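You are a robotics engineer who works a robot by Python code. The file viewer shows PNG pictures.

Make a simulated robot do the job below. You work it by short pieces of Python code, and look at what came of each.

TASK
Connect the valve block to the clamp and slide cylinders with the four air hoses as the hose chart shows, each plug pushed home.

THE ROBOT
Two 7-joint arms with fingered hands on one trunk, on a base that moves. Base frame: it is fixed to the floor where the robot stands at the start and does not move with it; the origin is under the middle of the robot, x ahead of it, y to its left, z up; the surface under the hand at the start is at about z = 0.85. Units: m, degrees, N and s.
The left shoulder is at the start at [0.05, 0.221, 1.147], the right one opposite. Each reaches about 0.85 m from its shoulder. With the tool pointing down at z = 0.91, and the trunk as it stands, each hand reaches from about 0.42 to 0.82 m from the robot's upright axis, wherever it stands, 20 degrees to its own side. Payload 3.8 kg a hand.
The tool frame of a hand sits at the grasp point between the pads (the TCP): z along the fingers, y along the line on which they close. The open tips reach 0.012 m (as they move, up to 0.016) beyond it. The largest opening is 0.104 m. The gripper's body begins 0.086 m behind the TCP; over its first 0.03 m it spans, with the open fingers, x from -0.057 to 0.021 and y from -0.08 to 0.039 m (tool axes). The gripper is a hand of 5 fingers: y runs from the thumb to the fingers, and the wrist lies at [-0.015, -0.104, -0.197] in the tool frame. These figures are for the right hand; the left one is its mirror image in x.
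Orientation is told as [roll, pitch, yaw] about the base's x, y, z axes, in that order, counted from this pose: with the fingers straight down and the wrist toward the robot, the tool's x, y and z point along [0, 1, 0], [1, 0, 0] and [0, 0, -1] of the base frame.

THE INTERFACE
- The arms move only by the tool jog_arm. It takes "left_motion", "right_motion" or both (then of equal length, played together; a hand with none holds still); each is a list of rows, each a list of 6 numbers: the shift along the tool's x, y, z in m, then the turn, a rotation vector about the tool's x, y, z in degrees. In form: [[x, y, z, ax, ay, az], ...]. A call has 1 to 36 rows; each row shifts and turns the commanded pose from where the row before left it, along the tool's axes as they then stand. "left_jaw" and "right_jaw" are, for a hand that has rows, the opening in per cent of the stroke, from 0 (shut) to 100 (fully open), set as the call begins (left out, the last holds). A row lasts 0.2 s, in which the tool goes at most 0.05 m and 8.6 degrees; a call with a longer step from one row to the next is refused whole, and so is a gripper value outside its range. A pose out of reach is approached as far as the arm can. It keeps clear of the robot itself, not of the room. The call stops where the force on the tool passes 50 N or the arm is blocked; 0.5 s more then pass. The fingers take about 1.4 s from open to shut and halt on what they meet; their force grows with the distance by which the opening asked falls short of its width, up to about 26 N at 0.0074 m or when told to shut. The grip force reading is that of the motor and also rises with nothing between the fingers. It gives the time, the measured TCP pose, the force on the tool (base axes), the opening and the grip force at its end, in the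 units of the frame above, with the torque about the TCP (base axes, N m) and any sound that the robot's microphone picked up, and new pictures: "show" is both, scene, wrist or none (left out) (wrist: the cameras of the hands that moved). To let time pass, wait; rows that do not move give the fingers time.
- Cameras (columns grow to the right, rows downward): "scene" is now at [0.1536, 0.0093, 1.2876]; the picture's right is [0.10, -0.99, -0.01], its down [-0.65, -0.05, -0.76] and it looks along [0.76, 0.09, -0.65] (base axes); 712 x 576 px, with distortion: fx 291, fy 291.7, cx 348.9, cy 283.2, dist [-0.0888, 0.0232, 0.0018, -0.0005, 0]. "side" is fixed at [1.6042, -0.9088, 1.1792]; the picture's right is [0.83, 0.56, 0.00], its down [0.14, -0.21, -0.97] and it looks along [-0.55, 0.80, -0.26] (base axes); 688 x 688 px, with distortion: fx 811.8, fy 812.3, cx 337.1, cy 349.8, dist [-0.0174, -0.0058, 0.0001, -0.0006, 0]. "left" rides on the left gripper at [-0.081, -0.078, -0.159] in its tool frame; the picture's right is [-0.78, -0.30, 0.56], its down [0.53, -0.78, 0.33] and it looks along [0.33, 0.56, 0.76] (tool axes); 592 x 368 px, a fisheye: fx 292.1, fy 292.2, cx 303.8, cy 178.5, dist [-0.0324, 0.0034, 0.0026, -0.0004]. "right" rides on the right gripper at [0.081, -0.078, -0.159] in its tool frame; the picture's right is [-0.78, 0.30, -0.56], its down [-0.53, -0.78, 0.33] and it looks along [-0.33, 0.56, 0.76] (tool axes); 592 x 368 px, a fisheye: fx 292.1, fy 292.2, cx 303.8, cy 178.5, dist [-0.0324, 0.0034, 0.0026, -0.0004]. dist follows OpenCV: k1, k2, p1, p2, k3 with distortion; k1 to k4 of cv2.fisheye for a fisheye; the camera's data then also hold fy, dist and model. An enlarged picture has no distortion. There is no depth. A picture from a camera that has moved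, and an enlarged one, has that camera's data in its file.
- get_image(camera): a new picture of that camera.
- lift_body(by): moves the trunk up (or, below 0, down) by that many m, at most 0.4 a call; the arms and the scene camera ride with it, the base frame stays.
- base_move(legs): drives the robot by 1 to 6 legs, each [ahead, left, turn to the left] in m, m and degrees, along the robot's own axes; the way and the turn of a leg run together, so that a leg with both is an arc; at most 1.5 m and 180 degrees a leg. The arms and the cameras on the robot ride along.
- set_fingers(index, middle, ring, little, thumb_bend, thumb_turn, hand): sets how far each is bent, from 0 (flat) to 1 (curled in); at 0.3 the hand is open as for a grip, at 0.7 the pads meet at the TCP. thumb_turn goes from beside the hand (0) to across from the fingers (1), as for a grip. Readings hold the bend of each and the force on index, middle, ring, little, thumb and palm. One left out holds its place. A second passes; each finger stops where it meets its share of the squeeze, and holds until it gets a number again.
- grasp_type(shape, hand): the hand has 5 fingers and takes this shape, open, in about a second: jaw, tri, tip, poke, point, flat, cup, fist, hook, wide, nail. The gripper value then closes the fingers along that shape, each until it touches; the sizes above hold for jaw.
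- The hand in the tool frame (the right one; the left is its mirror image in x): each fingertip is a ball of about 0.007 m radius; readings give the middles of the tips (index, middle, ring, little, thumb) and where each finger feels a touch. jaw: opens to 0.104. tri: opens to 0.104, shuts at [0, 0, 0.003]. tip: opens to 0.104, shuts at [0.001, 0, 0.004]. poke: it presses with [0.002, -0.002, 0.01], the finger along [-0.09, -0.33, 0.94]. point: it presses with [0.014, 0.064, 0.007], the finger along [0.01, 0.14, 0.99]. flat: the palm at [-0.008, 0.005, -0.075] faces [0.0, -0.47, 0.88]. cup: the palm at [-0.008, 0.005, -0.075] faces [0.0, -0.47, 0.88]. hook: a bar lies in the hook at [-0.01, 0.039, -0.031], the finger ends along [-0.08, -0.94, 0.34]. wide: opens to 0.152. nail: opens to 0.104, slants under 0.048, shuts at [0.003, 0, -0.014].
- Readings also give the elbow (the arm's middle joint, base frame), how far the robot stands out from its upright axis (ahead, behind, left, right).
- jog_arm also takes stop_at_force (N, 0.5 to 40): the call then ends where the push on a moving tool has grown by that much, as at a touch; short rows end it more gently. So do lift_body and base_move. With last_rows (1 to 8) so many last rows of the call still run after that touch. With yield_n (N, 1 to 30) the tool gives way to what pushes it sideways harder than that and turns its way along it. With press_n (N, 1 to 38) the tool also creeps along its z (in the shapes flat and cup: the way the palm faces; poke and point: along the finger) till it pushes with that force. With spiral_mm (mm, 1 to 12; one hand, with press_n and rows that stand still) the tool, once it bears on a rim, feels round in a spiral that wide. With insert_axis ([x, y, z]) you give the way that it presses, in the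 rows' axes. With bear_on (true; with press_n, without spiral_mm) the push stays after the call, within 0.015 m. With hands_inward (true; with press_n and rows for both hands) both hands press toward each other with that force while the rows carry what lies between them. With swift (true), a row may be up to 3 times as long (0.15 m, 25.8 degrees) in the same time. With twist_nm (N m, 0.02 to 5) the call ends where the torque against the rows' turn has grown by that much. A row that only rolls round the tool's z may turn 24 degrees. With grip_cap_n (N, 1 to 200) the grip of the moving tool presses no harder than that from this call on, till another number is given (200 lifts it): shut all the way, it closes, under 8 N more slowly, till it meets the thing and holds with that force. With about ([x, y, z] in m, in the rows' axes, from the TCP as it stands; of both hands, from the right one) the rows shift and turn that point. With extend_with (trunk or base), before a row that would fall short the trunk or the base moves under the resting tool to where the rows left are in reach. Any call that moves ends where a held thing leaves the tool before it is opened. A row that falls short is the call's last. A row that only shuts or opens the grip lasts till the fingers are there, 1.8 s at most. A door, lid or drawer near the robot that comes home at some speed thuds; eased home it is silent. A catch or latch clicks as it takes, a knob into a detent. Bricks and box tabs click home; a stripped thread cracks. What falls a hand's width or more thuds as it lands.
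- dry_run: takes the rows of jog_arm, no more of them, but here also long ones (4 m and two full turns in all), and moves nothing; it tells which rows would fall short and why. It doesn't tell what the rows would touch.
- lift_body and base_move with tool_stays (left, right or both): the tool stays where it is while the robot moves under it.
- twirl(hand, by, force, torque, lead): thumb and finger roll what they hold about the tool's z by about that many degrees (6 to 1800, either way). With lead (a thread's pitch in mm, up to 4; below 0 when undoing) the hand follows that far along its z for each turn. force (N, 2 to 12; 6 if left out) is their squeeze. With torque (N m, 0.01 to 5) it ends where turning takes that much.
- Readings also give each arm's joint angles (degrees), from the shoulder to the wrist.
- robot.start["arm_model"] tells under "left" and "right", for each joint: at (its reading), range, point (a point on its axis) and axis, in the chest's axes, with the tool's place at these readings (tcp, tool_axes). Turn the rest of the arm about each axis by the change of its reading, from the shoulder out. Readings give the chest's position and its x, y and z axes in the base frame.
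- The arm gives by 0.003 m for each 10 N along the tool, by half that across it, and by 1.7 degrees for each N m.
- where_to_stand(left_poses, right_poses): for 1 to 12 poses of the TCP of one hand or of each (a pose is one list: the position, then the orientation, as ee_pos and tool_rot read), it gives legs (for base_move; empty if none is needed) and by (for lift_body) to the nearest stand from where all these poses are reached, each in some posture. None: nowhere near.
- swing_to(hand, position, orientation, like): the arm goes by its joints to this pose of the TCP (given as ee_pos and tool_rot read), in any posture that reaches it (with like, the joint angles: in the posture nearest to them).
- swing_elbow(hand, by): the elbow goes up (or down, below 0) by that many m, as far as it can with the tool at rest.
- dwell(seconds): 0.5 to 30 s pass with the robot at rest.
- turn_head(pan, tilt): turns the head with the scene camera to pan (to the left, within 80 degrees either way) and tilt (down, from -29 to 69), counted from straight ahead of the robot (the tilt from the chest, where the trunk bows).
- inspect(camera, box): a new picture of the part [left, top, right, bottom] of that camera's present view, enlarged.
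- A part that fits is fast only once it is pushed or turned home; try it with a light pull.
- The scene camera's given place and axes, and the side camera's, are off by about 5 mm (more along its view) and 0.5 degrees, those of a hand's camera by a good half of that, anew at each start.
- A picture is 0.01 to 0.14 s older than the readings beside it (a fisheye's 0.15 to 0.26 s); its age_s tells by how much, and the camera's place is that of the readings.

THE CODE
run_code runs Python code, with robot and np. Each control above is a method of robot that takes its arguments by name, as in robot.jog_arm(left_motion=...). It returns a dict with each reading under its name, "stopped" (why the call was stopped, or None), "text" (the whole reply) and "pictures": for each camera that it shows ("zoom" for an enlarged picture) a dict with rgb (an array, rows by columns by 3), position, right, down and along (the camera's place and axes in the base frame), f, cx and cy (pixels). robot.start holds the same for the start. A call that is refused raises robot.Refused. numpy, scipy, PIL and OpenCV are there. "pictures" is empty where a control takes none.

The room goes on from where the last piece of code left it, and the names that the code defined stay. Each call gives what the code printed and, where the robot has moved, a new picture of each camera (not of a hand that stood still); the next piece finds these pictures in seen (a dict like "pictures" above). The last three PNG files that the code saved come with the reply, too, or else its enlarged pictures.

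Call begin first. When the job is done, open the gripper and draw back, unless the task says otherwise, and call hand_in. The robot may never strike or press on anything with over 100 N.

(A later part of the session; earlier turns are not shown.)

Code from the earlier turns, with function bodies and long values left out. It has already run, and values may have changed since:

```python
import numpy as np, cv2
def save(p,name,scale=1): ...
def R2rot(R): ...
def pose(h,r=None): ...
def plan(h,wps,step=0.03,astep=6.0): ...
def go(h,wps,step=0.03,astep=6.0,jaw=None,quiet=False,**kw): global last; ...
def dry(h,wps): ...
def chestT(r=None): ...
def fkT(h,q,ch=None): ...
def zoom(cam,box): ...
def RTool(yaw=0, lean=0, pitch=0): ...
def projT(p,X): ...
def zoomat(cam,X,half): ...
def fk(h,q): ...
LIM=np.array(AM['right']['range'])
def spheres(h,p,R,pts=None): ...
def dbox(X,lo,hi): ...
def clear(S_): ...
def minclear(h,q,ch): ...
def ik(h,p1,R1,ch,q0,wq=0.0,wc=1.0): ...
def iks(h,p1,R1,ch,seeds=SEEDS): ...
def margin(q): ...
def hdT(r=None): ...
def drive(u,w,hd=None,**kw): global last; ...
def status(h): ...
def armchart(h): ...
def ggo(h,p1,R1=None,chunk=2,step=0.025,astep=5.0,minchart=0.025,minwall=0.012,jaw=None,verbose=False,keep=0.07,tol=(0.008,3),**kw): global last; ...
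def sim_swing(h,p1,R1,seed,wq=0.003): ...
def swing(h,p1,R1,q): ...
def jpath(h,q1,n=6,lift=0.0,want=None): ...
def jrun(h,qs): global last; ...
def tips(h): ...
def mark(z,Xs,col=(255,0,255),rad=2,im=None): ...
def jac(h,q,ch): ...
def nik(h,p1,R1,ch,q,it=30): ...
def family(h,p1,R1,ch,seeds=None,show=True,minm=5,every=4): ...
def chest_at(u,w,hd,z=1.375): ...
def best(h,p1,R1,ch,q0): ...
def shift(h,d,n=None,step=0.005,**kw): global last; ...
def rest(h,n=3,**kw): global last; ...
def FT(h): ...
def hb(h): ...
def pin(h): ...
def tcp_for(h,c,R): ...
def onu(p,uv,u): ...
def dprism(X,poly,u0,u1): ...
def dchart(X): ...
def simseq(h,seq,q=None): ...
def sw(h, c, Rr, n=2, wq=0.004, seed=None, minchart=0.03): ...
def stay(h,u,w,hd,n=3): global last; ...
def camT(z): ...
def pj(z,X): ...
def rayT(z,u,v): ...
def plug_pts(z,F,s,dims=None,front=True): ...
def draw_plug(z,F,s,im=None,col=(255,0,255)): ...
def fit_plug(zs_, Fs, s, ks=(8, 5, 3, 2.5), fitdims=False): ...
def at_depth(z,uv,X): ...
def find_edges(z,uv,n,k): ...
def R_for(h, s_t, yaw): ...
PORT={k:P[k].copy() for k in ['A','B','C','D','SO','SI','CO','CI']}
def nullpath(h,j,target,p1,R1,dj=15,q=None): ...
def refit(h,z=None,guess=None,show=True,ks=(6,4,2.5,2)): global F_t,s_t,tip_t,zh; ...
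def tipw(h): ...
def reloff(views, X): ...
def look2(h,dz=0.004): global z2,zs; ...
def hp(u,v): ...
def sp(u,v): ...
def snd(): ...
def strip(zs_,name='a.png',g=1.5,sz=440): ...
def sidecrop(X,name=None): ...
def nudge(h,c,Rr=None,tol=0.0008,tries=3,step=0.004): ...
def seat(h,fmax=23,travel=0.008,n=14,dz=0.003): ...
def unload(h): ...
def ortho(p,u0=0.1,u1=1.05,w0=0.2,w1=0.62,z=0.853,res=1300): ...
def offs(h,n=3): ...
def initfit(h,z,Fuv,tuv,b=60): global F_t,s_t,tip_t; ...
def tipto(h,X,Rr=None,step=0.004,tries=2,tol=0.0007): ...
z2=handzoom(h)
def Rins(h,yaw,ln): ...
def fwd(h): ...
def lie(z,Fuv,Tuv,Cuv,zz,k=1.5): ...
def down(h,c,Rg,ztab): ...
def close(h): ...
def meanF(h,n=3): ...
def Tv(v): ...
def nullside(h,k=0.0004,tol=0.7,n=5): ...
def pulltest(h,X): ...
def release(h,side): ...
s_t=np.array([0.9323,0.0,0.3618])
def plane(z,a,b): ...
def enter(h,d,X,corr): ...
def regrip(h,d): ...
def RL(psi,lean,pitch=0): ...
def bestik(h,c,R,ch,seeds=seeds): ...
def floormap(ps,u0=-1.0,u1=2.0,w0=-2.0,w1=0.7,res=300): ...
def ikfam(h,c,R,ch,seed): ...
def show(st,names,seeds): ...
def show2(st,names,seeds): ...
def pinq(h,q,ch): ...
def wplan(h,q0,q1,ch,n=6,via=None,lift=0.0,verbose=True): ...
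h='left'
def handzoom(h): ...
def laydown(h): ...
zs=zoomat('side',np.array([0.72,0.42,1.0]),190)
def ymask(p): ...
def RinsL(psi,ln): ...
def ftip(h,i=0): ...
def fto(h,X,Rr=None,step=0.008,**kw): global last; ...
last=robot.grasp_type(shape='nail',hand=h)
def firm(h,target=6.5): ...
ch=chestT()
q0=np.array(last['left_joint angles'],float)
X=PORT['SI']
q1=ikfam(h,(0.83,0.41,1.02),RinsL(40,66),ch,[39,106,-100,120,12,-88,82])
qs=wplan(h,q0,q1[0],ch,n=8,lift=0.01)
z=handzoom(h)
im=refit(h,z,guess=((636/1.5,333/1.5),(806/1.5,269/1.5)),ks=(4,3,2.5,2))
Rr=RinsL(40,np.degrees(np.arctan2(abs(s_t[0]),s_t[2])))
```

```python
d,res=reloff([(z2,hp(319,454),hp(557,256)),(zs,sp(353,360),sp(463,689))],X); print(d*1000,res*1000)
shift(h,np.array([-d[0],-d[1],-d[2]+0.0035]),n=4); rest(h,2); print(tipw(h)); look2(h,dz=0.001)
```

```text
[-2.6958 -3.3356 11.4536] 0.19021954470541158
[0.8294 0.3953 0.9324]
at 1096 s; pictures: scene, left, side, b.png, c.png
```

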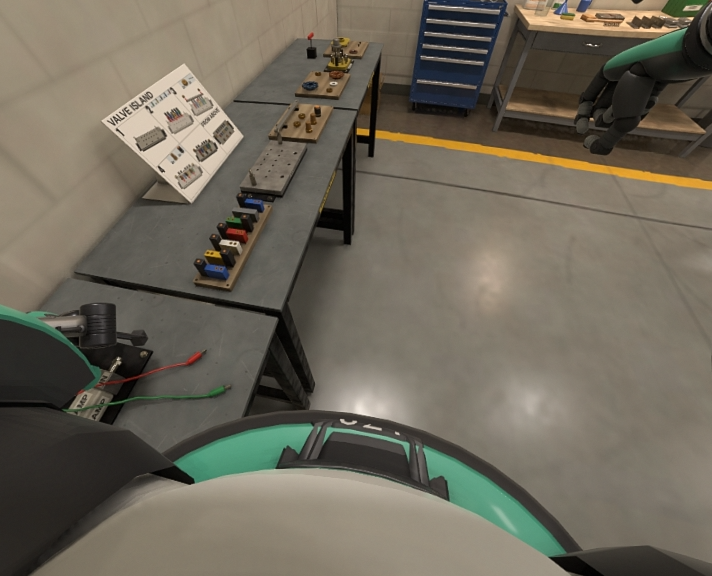

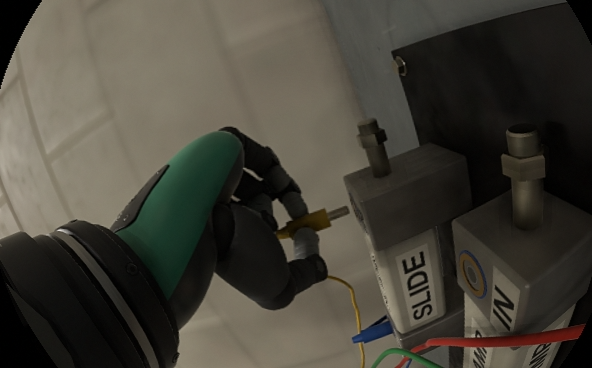

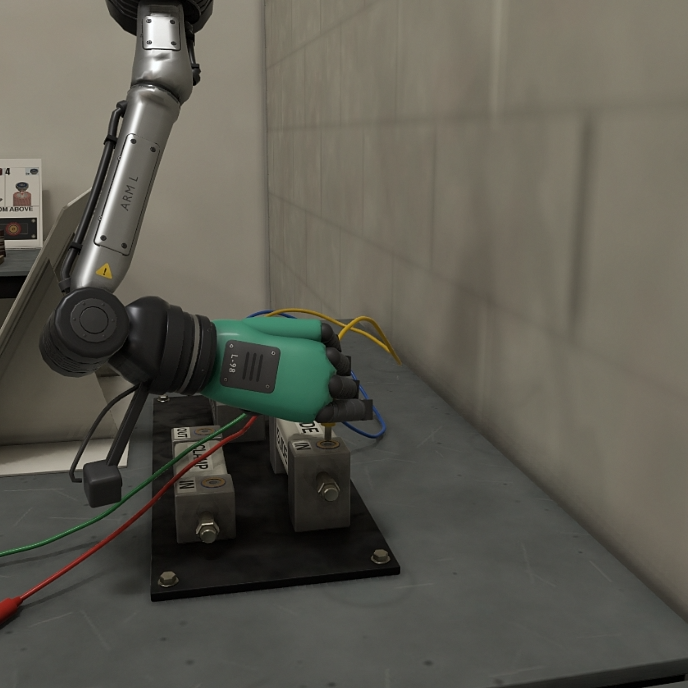

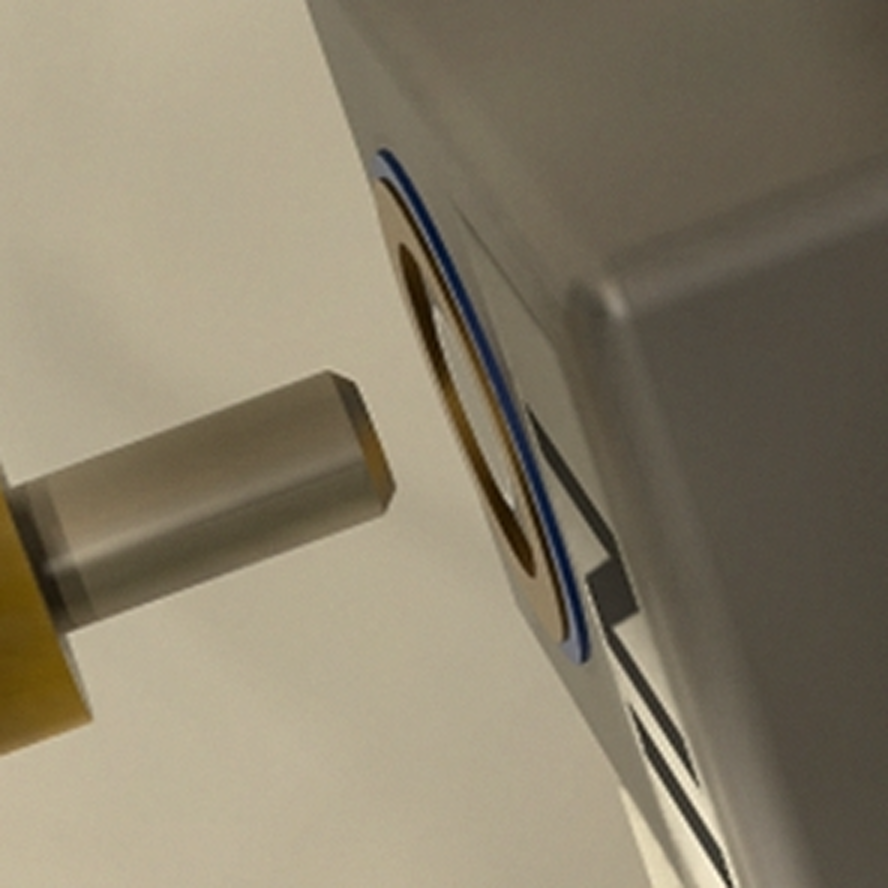

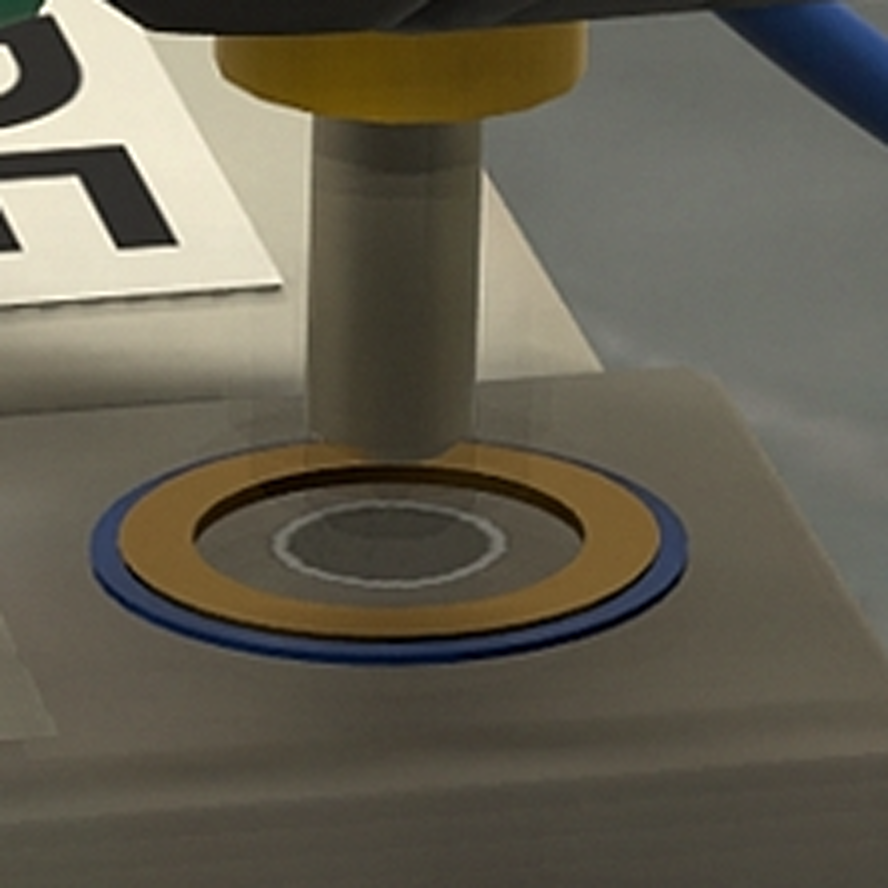

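```python
d,res=reloff([(z2,hp(373,436),hp(478,406)),(zs,sp(391,439),sp(390,545))],X); print(d*1000,res*1000)
p0=pose(h)[0]
shift(h,np.array([-d[0],-d[1],-d[2]+0.001]),n=2); print((pose(h)[0]-p0)*1000,FT(h))
for i in range(3):
    shift(h,np.array([0,0,-0.002]),n=1); rest(h,2); print((pose(h)[0]-p0)*1000,FT(h))
    if FT(h)[2]>2.5: break
za=handzoom(h); zc=zoomat('side',X+np.array([0,0,0.010]),25); strip([za,zc],sz=600,g=1.7); hb(h)
```

```text
[ 0.3763 -0.0239  4.0965] 0.03913723386752443
[ 0.2282  3.1061 -4.3   ] [ 0.5536 -0.4399 -0.1   ]
[ 1.1057  1.5961 -5.    ] [-0.6579 -0.7597  0.2   ]
[-0.0292  1.4863 -7.8   ] [ 0.8285 -0.7305  0.2   ]
[ 0.1493  0.2788 -9.2   ] [-0.5892 -0.8324  1.9   ]
t 1100.3 None [0.8207 0.402  0.9527] F [-0.6 -0.8  1.9] op 0.0054 gf 9.1 ff [15.4, 0.0, 0.1, 0.1, 16.0, 0.1] tips [-0.0025, 0.0087, -0.0129] [-0.0031, -0.0133, -0.0156] touch [[-0.0036, 0.0044, -0.0111], None, None, None, [-0.0038, -0.008, -0.0122]]
at 1100 s; pictures: scene, left, side, a.png
```

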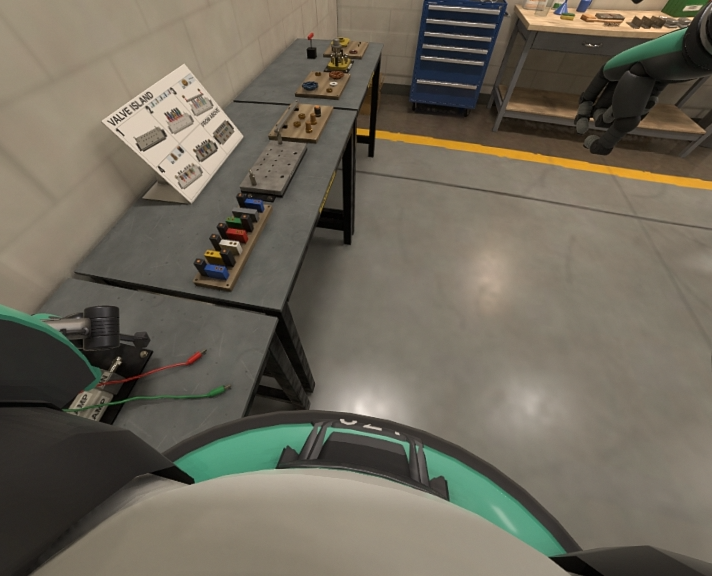

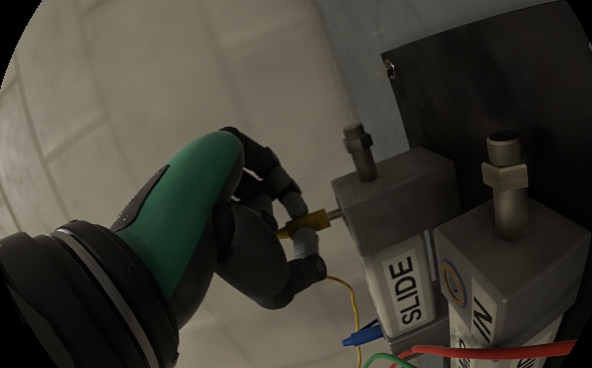

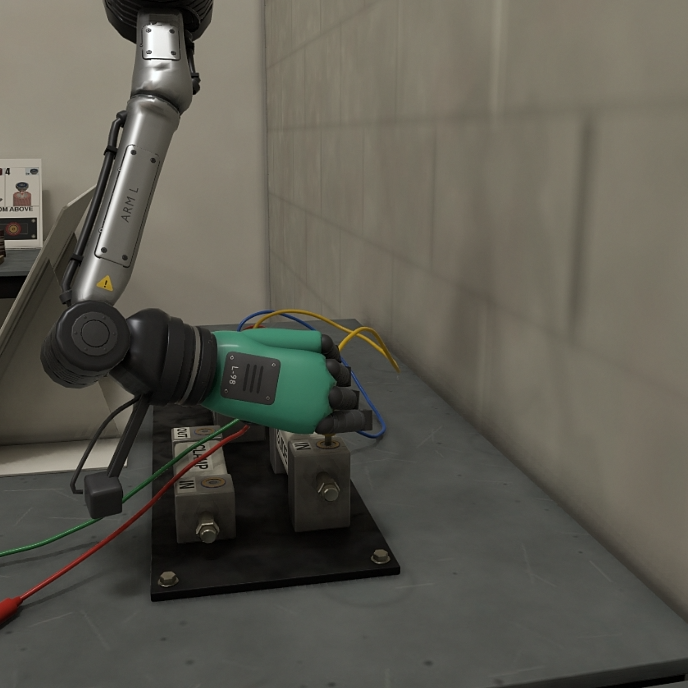

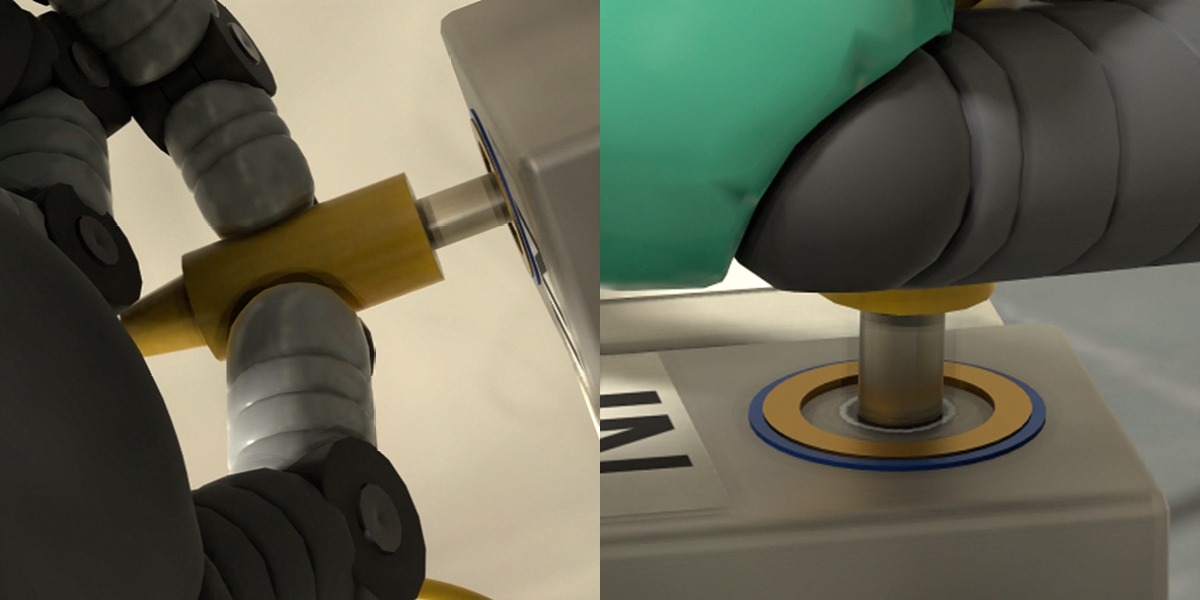

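```python
rest(h,2,left_jaw=0,grip_cap_n=14)
seat(h,fmax=6,travel=0.008,n=6,dz=0.002)
za=handzoom(h); zc=zoomat('side',X+np.array([0,0,0.010]),25); strip([za,zc],sz=600,g=1.7); print(status(h)); hb(h)
```

```text
[-1.  -1.1 -1. ] F [-0.7 -0.6  3.3] tips x -0.0042 -0.0031 op 0.006
   [-0.8 -0.8 -4.1] F [-1.4 -0.7  3.6] tips x -0.0042 -0.0031 op 0.006
   [-1.4 -0.7 -5.4] F [1.1 0.  5.4] tips x -0.0042 -0.0031 op 0.006
   [-0.7 -0.7 -6.5] F [-0.9 -0.7  7.5] tips x -0.0042 -0.0022 op 0.006
{'chart': 0.125, 'wall': 0.193, 'table': 0.057, 'valve': 0.191, 'slide': 0.015, 'clamp': 0.044, 'card': 0.277}
t 1106.3 None [0.8206 0.4031 0.947 ] F [-0.9 -0.7  7.5] op 0.006 gf 14.2 ff [12.4, 0.1, 0.1, 0.0, 13.2, 0.1] tips [-0.0042, 0.0091, -0.0143] [-0.0022, -0.0137, -0.0148] touch [[-0.0032, 0.0044, -0.0114], None, None, None, [-0.0036, -0.0081, -0.0117]]
at 1106 s; pictures: scene, left, side, a.png
```

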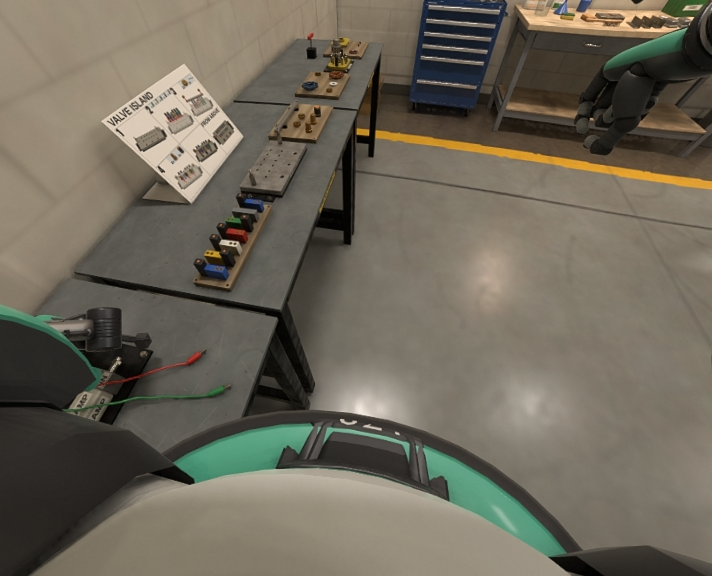

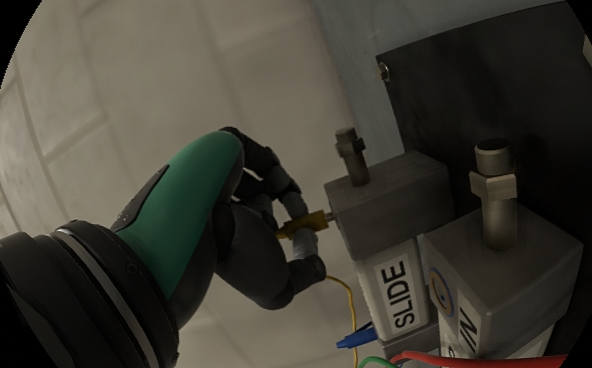

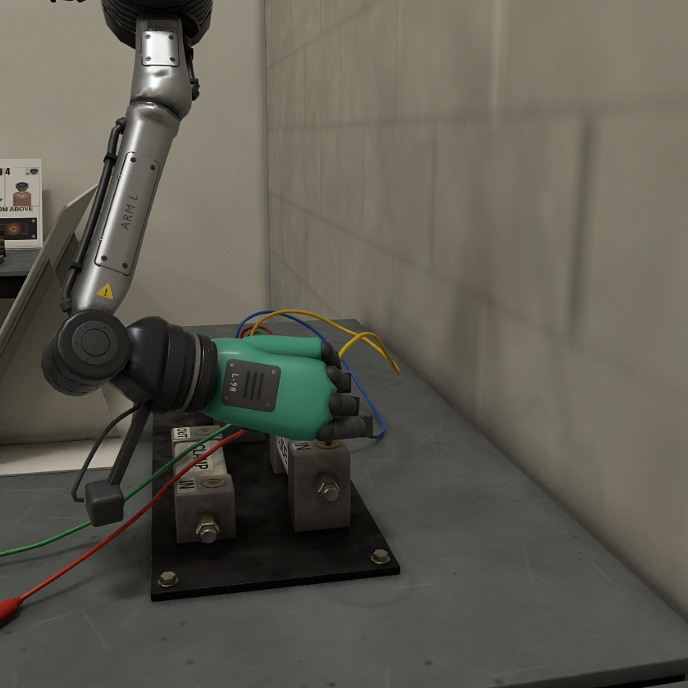

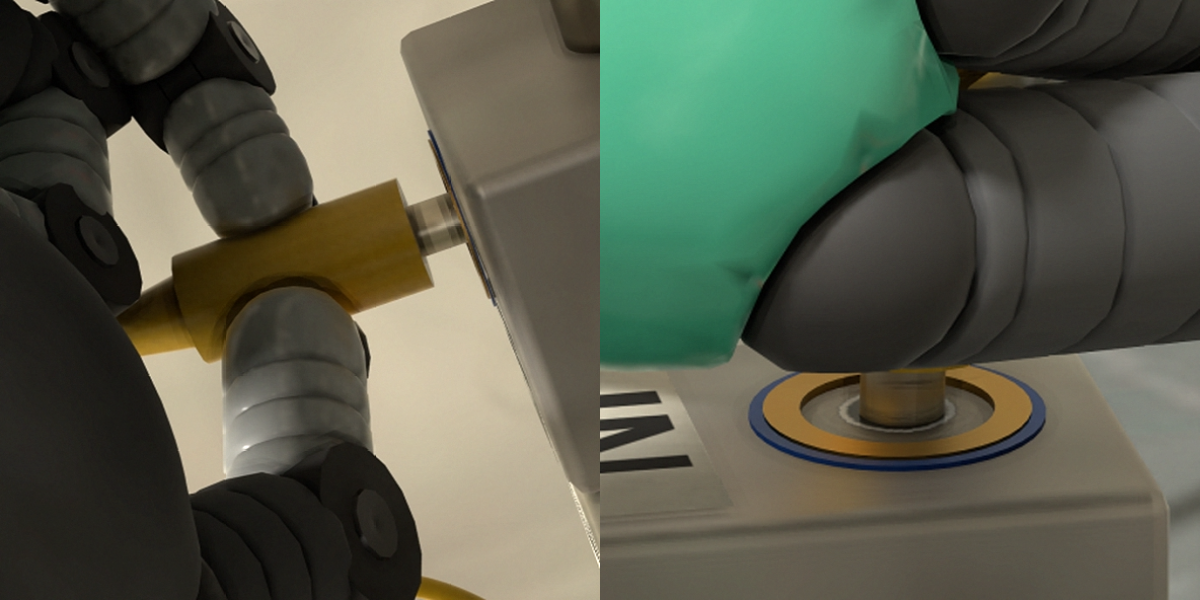

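```python
regrip(h,fwd(h)*0.0015+np.array([0,0,0.0]))
z0=handzoom(h)
seat(h,fmax=21,travel=0.0135)
za=handzoom(h); strip([z0,za],sz=600,g=1.7); print(status(h)); hb(h)
```

```text
unloaded [-0.1 -0.2  0.8]
t 1109.9 None [0.8199 0.403  0.9486] F [ 0.4  0.6 -0.5] op 0.0201 gf 0.1 ff [0.0, 0.1, 0.1, 0.0, 0.0, 0.0] tips [-0.0023, 0.0174, -0.0132] [-0.0022, -0.0187, -0.0137] touch None
t 1113.5 None [0.8191 0.4028 0.9485] F [ 1.6 -1.   0.8] op 0.0053 gf 12.2 ff [11.8, 0.1, 0.1, 0.0, 11.4, 0.1] tips [-0.0044, 0.0081, -0.0127] [-0.0034, -0.0127, -0.0147] touch [[-0.004, 0.0042, -0.0129], None, None, None, [-0.0019, -0.008, -0.0134]]
  F [ 1.6  -0.99  0.7 ] [0.8191 0.4028 0.9486]
  F [ 0.78 -0.36  0.85] [0.8193 0.4027 0.9485]
  F [ 0.26 -0.4   1.01] [0.8194 0.4027 0.9486]
t 1117.4 None [0.8196 0.4029 0.9483] F [ 1.8 -0.8  0. ] op 0.0044 gf 25.9 ff [24.7, 0.0, 0.0, 0.0, 23.5, 0.0] tips [-0.0044, 0.0081, -0.0127] [-0.0019, -0.0134, -0.0153] touch [[-0.0044, 0.0036, -0.0117], None, None, None, [-0.0033, -0.0079, -0.0129]]
  F [1.11 0.49 0.23] [0.8196 0.4029 0.9483]
  F [ 0.28 -0.    1.41] [0.8198 0.4035 0.9482]
   [-0.2  0.9 -0.1] F [-0.1 -0.1  7.3] tips x -0.0044 -0.0009 op 0.0044
   [ 1.2  0.  -0.8] F [ 0.4 -0.3 11.1] tips x -0.0044 0.0003 op 0.0044
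   [ 0.9  0.5 -3.3] F [ 0.7 -0.4 15.6] tips x -0.0044 -0.0012 op 0.0042
   [-0.4  0.1 -6.2] F [ 0.5  1.8 13.9] tips x -0.0044 -0.0012 op 0.0043
   [ 0.1  0.1 -9.3] F [ 0.2 -1.8 16.2] tips x -0.0044 0.0006 op 0.0044
   [  0.6  -0.4 -10.5] F [ 1.2 -1.7 20.1] tips x -0.0044 0.0019 op 0.0044
   [  0.5  -0.4 -13. ] F [-1.  -2.  23.3] tips x -0.0044 0.0037 op 0.0044
{'chart': 0.121, 'wall': 0.193, 'table': 0.045, 'valve': 0.188, 'slide': 0.004, 'clamp': 0.039, 'card': 0.277}
t 1127.4 None [0.8203 0.4031 0.9352] F [-1.  -2.  23.3] op 0.0044 gf 26.3 ff [26.3, 0.1, 0.0, 0.0, 28.7, 0.0] tips [-0.0044, 0.0081, -0.0127] [0.0037, -0.0127, -0.016] touch [[-0.002, 0.0038, -0.0116], None, None, None, [0.0023, -0.0074, -0.0148]]
at 1127 s; pictures: scene, left, side, a.png
```

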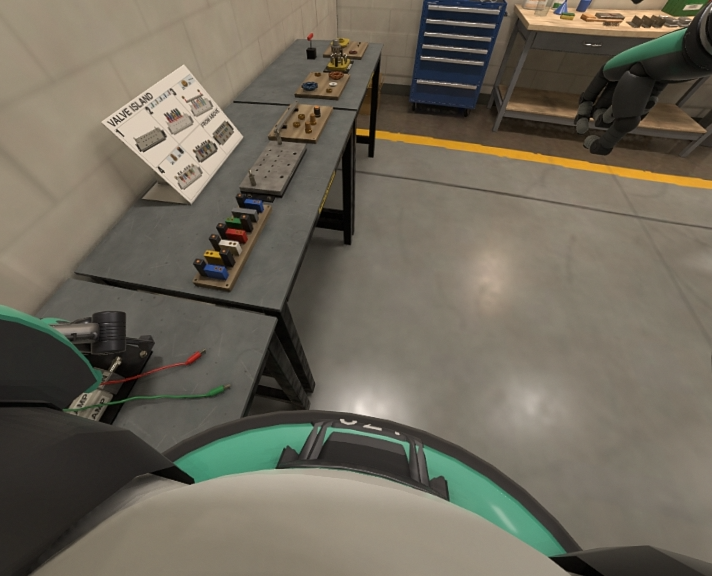

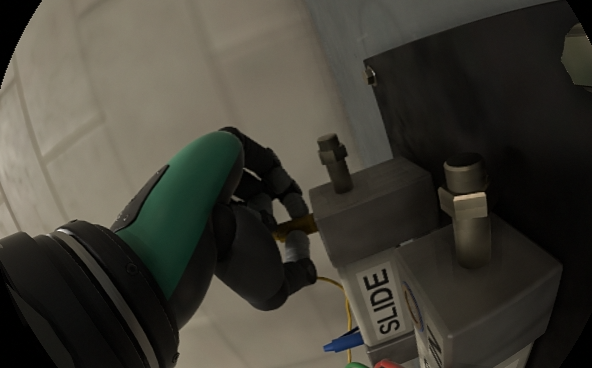

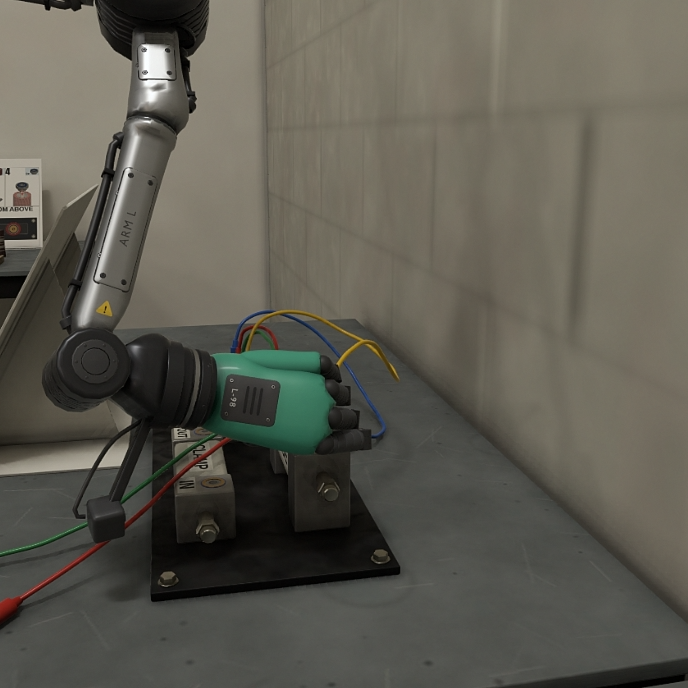

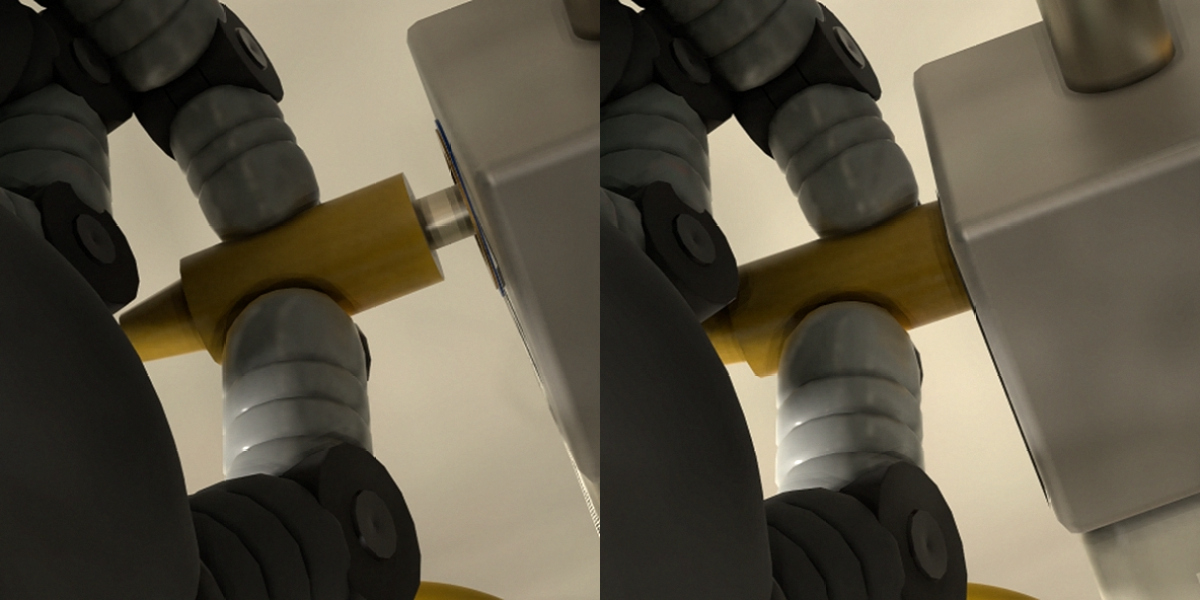

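```python
unload(h); release(h,+0.5)
shift(h,-fwd(h)*0.015+np.array([0,0,0.03]),n=4,stop_at_force=5); hb(h)
za=zoomat(h,X+[0,0,0.012],45); zc=zoomat('side',X+np.array([0,0,0.014]),28); strip([za,zc],sz=650,g=1.7); print(status(h))
```

```text
unloaded [-1.   0.3 -0.5]
t 1132.6 None [0.8202 0.4028 0.9407] F [-0.2  0.4 -0.2] op 0.0211 gf 0.1 ff [0.1, 0.0, 0.0, 0.0, 0.0, 0.0] tips [-0.0022, 0.0184, -0.0135] [-0.0036, -0.0185, -0.0153] touch None
t 1133.5 None [0.8255 0.3979 0.9452] F [-0.  -0.3 -0.4] op 0.0211 gf 0.1 ff [0.1, 0.0, 0.0, 0.1, 0.1, 0.0] tips [-0.0022, 0.0184, -0.0135] [-0.0036, -0.0185, -0.0153] touch None
t 1134.9 None [0.8342 0.3932 0.9627] F [-0.4 -0.3  0.1] op 0.0211 gf 0.0 ff [0.0, 0.0, 0.1, 0.1, 0.0, 0.1] tips [-0.0022, 0.0184, -0.0135] [-0.0036, -0.0185, -0.0153] touch None
{'chart': 0.133, 'wall': 0.203, 'table': 0.073, 'valve': 0.209, 'slide': 0.031, 'clamp': 0.066, 'card': 0.267}
t 1136.7 None [0.8447 0.3849 0.9956] F [-0.5 -0.1 -0.4] op 0.0211 gf 0.1 ff [0.0, 0.0, 0.0, 0.1, 0.1, 0.1] tips [-0.0022, 0.0184, -0.0135] [-0.0036, -0.0185, -0.0153] touch None
{'chart': 0.145, 'wall': 0.211, 'table': 0.106, 'valve': 0.232, 'slide': 0.066, 'clamp': 0.096, 'card': 0.259}
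at 1137 s; pictures: scene, right, left, side, a.png
```

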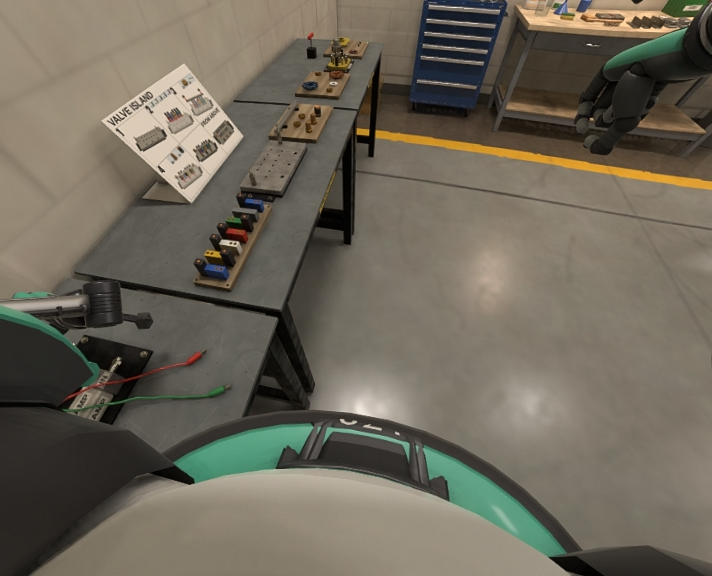

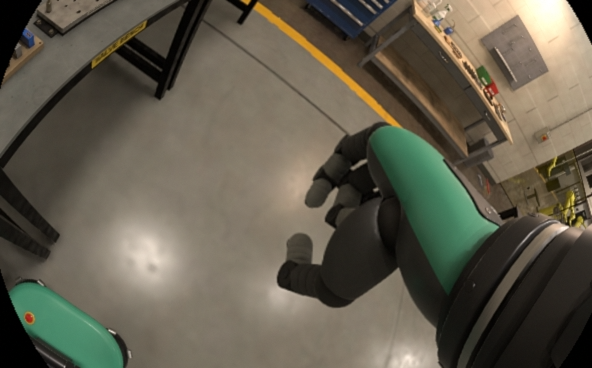

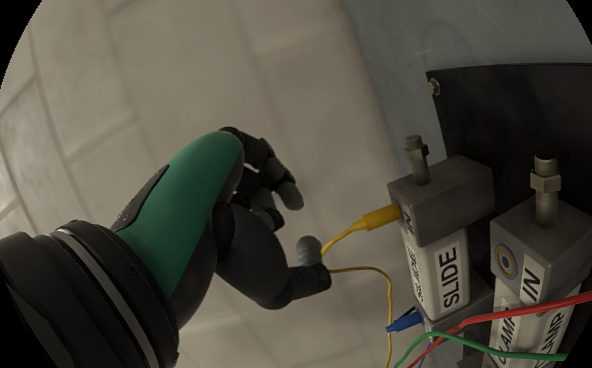

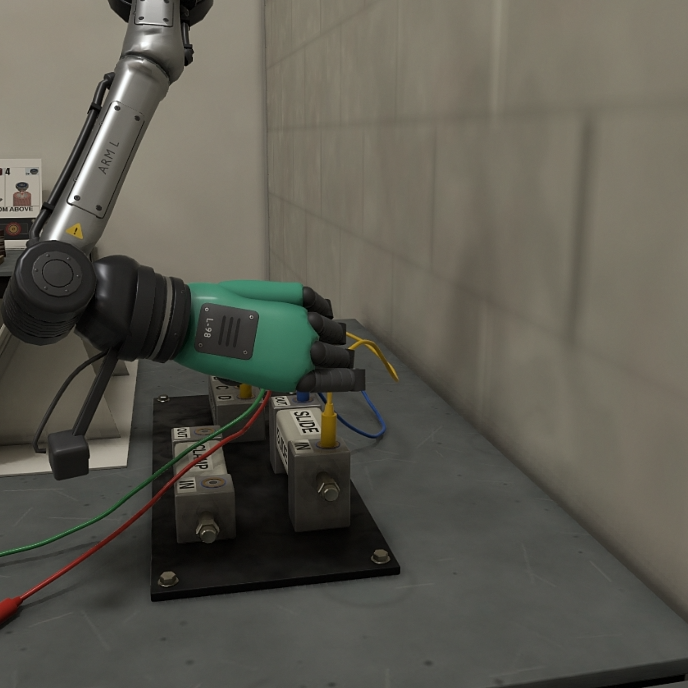

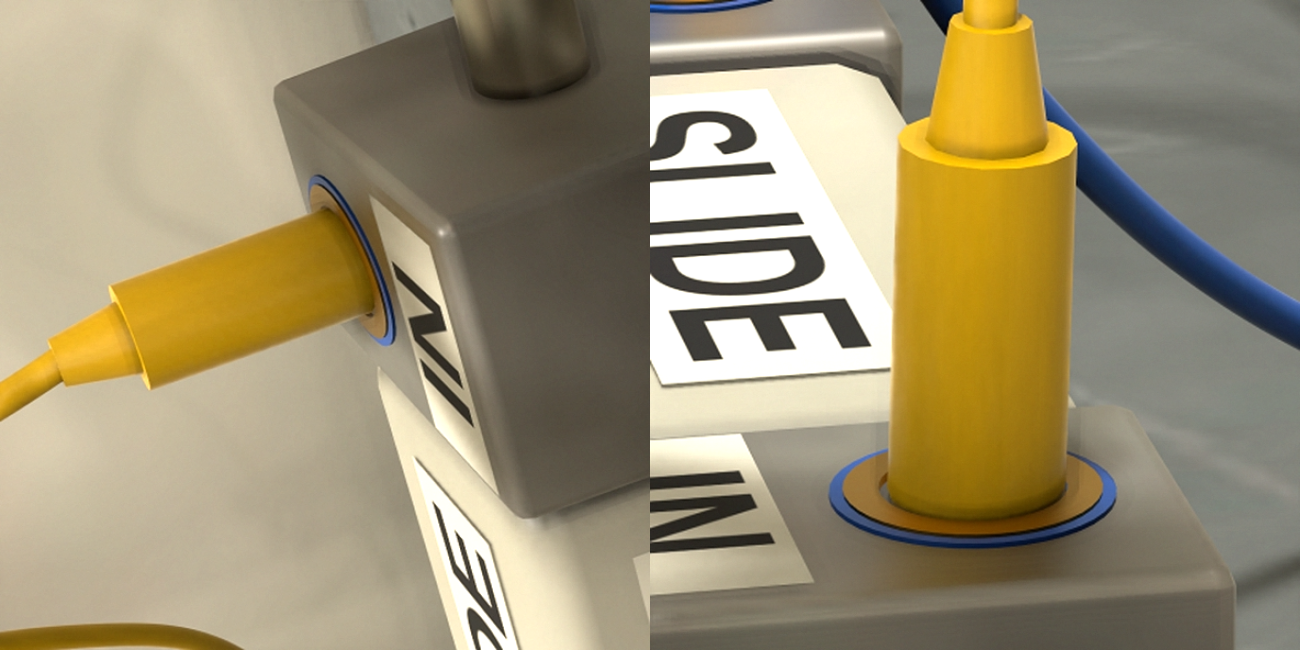

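```python
shift(h,-fwd(h)*0.05+np.array([0,0,0.02]),n=5,stop_at_force=5); hb(h)
ch=chestT(); q0=np.array(last['left_joint angles'],float); print(q0,pin(h))
pc=robot.get_image(camera='scene')['pictures']['scene']
zc=zoom('scene',[160,330,260,430]); save(zc,'a.png')
save(ortho(zc,0.78,1.0,0.0,0.2,0.8555,4000),'b.png')
for psi in (30,45):
  for zz in (0.858,0.90,0.95,1.0):
    print(psi,zz,ikfam(h,(0.895,0.06,zz),RL(psi,-26),ch,[10,89,-91,125,137,57,-6]))
```

```text
t 1139.2 None [0.8822 0.3525 1.0121] F [0.1 0.1 0.6] op 0.0211 gf 0.1 ff [0.0, 0.1, 0.1, 0.0, 0.0, 0.0] tips [-0.0022, 0.0184, -0.0135] [-0.0036, -0.0185, -0.0153] touch None
[  33.4   89.6  -76.2  115.5   20.5 -110.2   67.4] [0.8933 0.3431 1.0147]
30 0.858 (array([-13.3398,  75.1048, -64.9744, 128.4056, 148.6459,  74.0697,
       -14.9638]), {'chart': 0.031, 'wall': 0.274, 'table': 0.005, 'valve': 0.258, 'slide': 0.239, 'clamp': 0.142, 'card': 0.35})
30 0.9 (array([ -3.731 ,  82.4823, -74.1945, 137.1122, 151.6701,  77.5809,
       -13.7559]), {'chart': 0.054, 'wall': 0.263, 'table': 0.047, 'valve': 0.281, 'slide': 0.24, 'clamp': 0.149, 'card': 0.35})
30 0.95 None
30 1.0 None
45 0.858 (array([  8.371 ,  82.0748, -89.1754, 127.2744, 141.3385,  63.3145,
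       -14.0071]), {'chart': 0.042, 'wall': 0.264, 'table': 0.005, 'valve': 0.251, 'slide': 0.227, 'clamp': 0.13, 'card': 0.347})
45 0.9 (array([ 10.5302,  89.2002, -90.0741, 135.874 , 143.0895,  63.9915,
       -15.7207]), {'chart': 0.053, 'wall': 0.258, 'table': 0.047, 'valve': 0.276, 'slide': 0.228, 'clamp': 0.137, 'card': 0.347})
45 0.95 None
45 1.0 None
at 1139 s; pictures: scene, left, side, a.png, b.png
```

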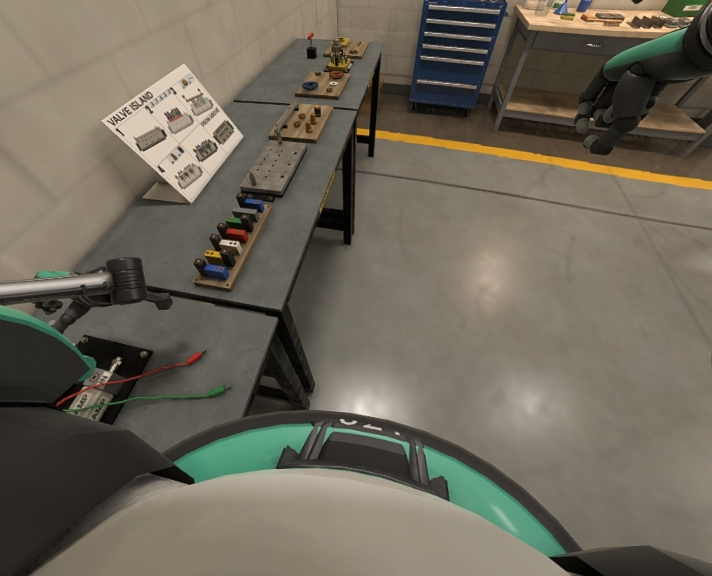

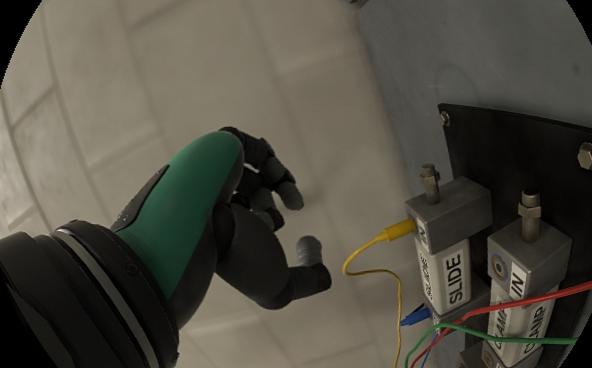

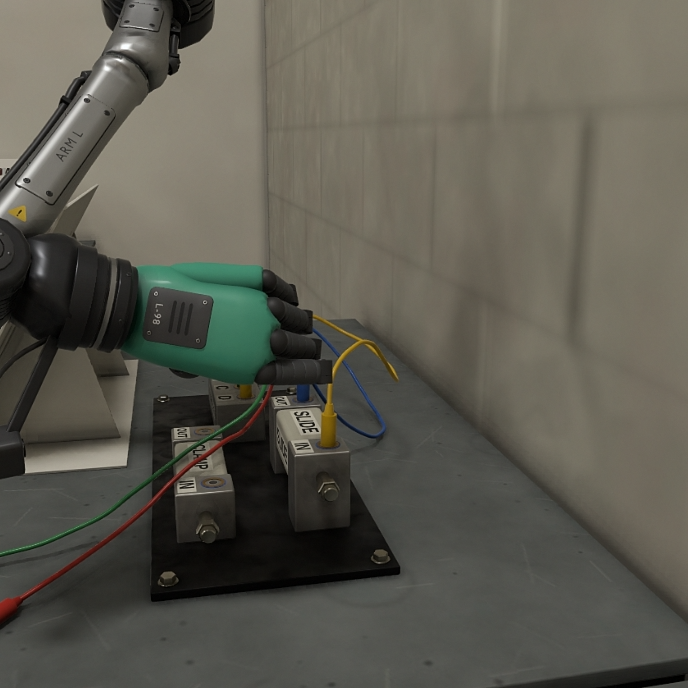

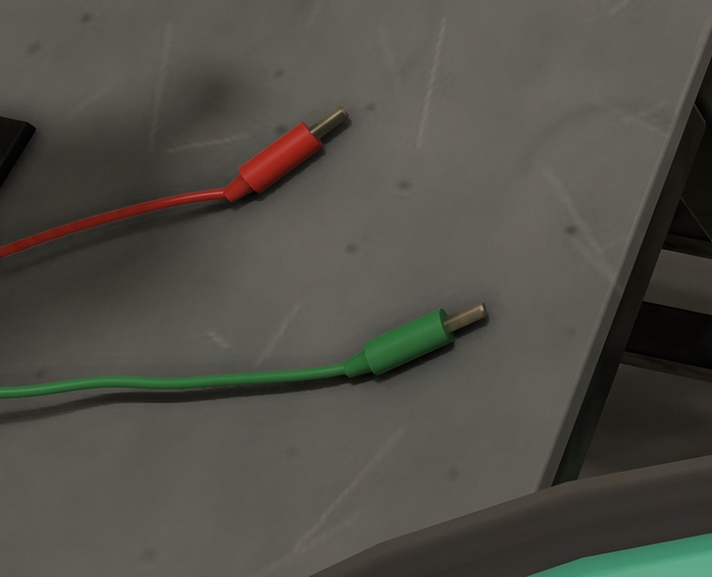

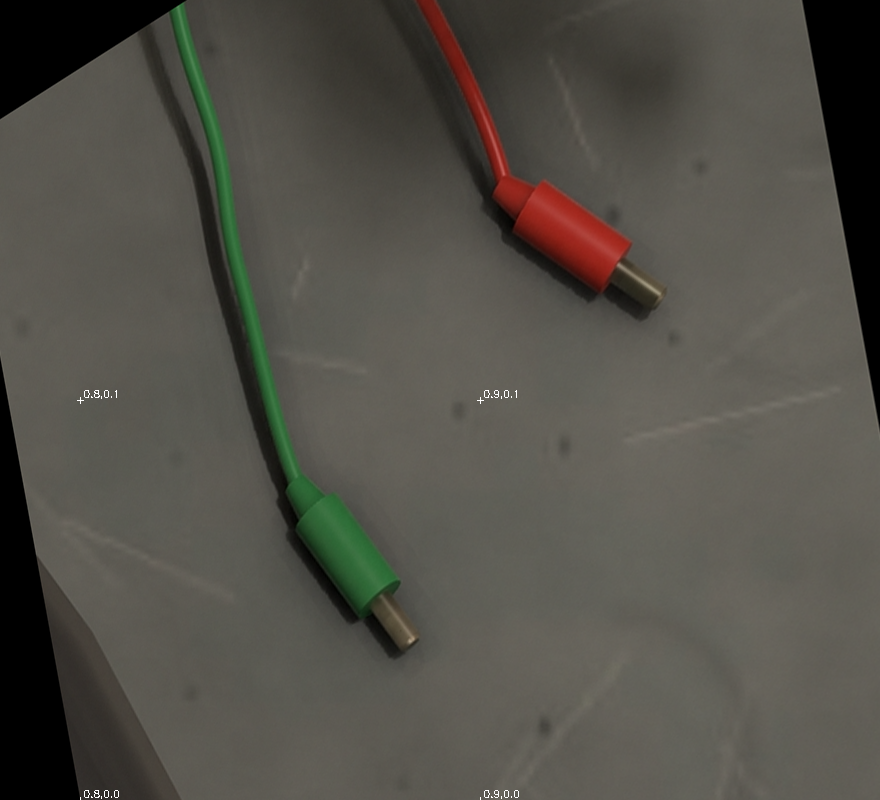

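```python
G=np.array([0.8655,0.063,0.858]); Rd=np.array([0.9205,0.143,0.858])
def show(nm,r): print('   ',nm,None if r is None else (r[0].round(0),{k:r[1][k] for k in ('chart','table','clamp')}))
for u,w,zc_ in [(0.693,-0.242,1.332),(0.693,-0.242,1.372),(0.76,-0.242,1.372),(0.76,-0.28,1.35),(0.82,-0.242,1.372),(0.82,-0.28,1.35)]:
    ch2=chest_at(u,w,-89.7,zc_); print(u,w,zc_)
    for nm,c,R,sd in [('G',G,RL(54,-25),[10,89,-91,125,137,57,-6]),('G+',G+[0,0,0.05],RL(54,-25),[10,89,-91,125,137,57,-6]),('R',Rd,RL(34,-26),[9,94,-87,116,141,49,5]),
        ('CO',PORT['CO']+[0,0,0.016],RL(25,68),[33,90,-108,119,29,-102,107]),('CI',PORT['CI']+[0,0,0.016],RL(40,68),[48,83,-114,117,16,-105,91])]:
        show(nm,ikfam(h,c,R,ch2,sd))
print(LIM)
```

```text
0.693 -0.242 1.332
    G (array([  8.,  86., -94., 127., 131.,  58., -12.]), {'chart': 0.025, 'table': 0.006, 'clamp': 0.123})
    G+ (array([  8.,  96., -93., 137., 132.,  58., -14.]), {'chart': 0.038, 'table': 0.056, 'clamp': 0.133})
    R (array([  9.,  88., -85., 122., 148.,  58.,  -5.]), {'chart': 0.057, 'table': 0.005, 'clamp': 0.056})
    CO (array([  48.,   86., -122.,  116.,   32., -105.,  105.]), {'chart': 0.075, 'table': 0.023, 'clamp': 0.005})
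    CI (array([  59.,   77., -123.,  111.,   25., -108.,   91.]), {'chart': 0.128, 'table': 0.022, 'clamp': 0.004})
0.693 -0.242 1.372
    G (array([  7.,  79., -94., 118., 131.,  57., -11.]), {'chart': 0.027, 'table': 0.006, 'clamp': 0.123})
    G+ (array([  8.,  88., -93., 129., 132.,  58., -13.]), {'chart': 0.04, 'table': 0.056, 'clamp': 0.133})
    R (array([  3.,  81., -80., 114., 147.,  57.,  -5.]), {'chart': 0.057, 'table': 0.005, 'clamp': 0.056})
    CO (array([  45.,   78., -123.,  107.,   35., -101.,  108.]), {'chart': 0.086, 'table': 0.023, 'clamp': 0.005})
    CI (array([  54.,   70., -124.,  102.,   28., -104.,   95.]), {'chart': 0.141, 'table': 0.022, 'clamp': 0.004})
0.76 -0.242 1.372
    G (array([  1.,  79., -99., 118., 121.,  65.,  -5.]), {'chart': 0.031, 'table': 0.006, 'clamp': 0.123})
    G+ (array([   1.,   88., -100.,  128.,  121.,   66.,   -7.]), {'chart': 0.044, 'table': 0.056, 'clamp': 0.133})
    R (array([  3.,  83., -91., 116., 137.,  63.,   5.]), {'chart': 0.08, 'table': 0.005, 'clamp': 0.056})
    CO (array([  35.,   80., -122.,  110.,   31.,  -98.,  115.]), {'chart': 0.098, 'table': 0.023, 'clamp': 0.005})
    CI (array([  46.,   75., -123.,  108.,   23., -104.,  101.]), {'chart': 0.163, 'table': 0.022, 'clamp': 0.004})
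0.76 -0.28 1.35
    G (array([  2.,  87., -99., 120., 118.,  62.,   1.]), {'chart': 0.031, 'table': 0.006, 'clamp': 0.123})
    G+ (array([   1.,   96., -100.,  130.,  116.,   62.,    0.]), {'chart': 0.044, 'table': 0.056, 'clamp': 0.133})
    R (array([  4.,  90., -92., 117., 135.,  59.,   9.]), {'chart': 0.08, 'table': 0.005, 'clamp': 0.056})
    CO (array([  30.,   88., -115.,  111.,   27.,  -95.,  109.]), {'chart': 0.098, 'table': 0.023, 'clamp': 0.005})
    CI (array([  48.,   83., -122.,  110.,   19., -101.,   96.]), {'chart': 0.149, 'table': 0.022, 'clamp': 0.004})
0.82 -0.242 1.372
    G (array([  -4.,   77., -103.,  115.,  115.,   72.,   -0.]), {'chart': 0.031, 'table': 0.006, 'clamp': 0.123})
    G+ (array([  -5.,   85., -105.,  125.,  113.,   73.,   -2.]), {'chart': 0.044, 'table': 0.056, 'clamp': 0.133})
    R (array([ -2.,  82., -96., 115., 130.,  69.,  11.]), {'chart': 0.08, 'table': 0.005, 'clamp': 0.056})
    CO (array([  26.,   80., -122.,  110.,   27.,  -95.,  123.]), {'chart': 0.098, 'table': 0.023, 'clamp': 0.005})
    CI (array([  38.,   77., -123.,  111.,   19., -104.,  108.]), {'chart': 0.18, 'table': 0.022, 'clamp': 0.004})
0.82 -0.28 1.35
    G (array([  -4.,   84., -104.,  117.,  111.,   70.,    5.]), {'chart': 0.031, 'table': 0.006, 'clamp': 0.123})
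    G+ (array([  -4.,   93., -106.,  127.,  108.,   70.,    4.]), {'chart': 0.044, 'table': 0.056, 'clamp': 0.133})
    R (array([ -1.,  89., -97., 116., 127.,  65.,  16.]), {'chart': 0.08, 'table': 0.005, 'clamp': 0.056})
    CO (array([  23.,   88., -118.,  111.,   23.,  -91.,  117.]), {'chart': 0.098, 'table': 0.023, 'clamp': 0.005})
    CI (array([  40.,   86., -122.,  113.,   15.,  -99.,  103.]), {'chart': 0.171, 'table': 0.022, 'clamp': 0.004})
[[ -66.  170.]
 [ -23.  147.]
 [-147.  147.]
 [   2.  144.]
 [-164.  164.]
 [-115.  115.]
 [-172.  172.]]
at 1139 s; pictures: none, as the robot has not moved
```

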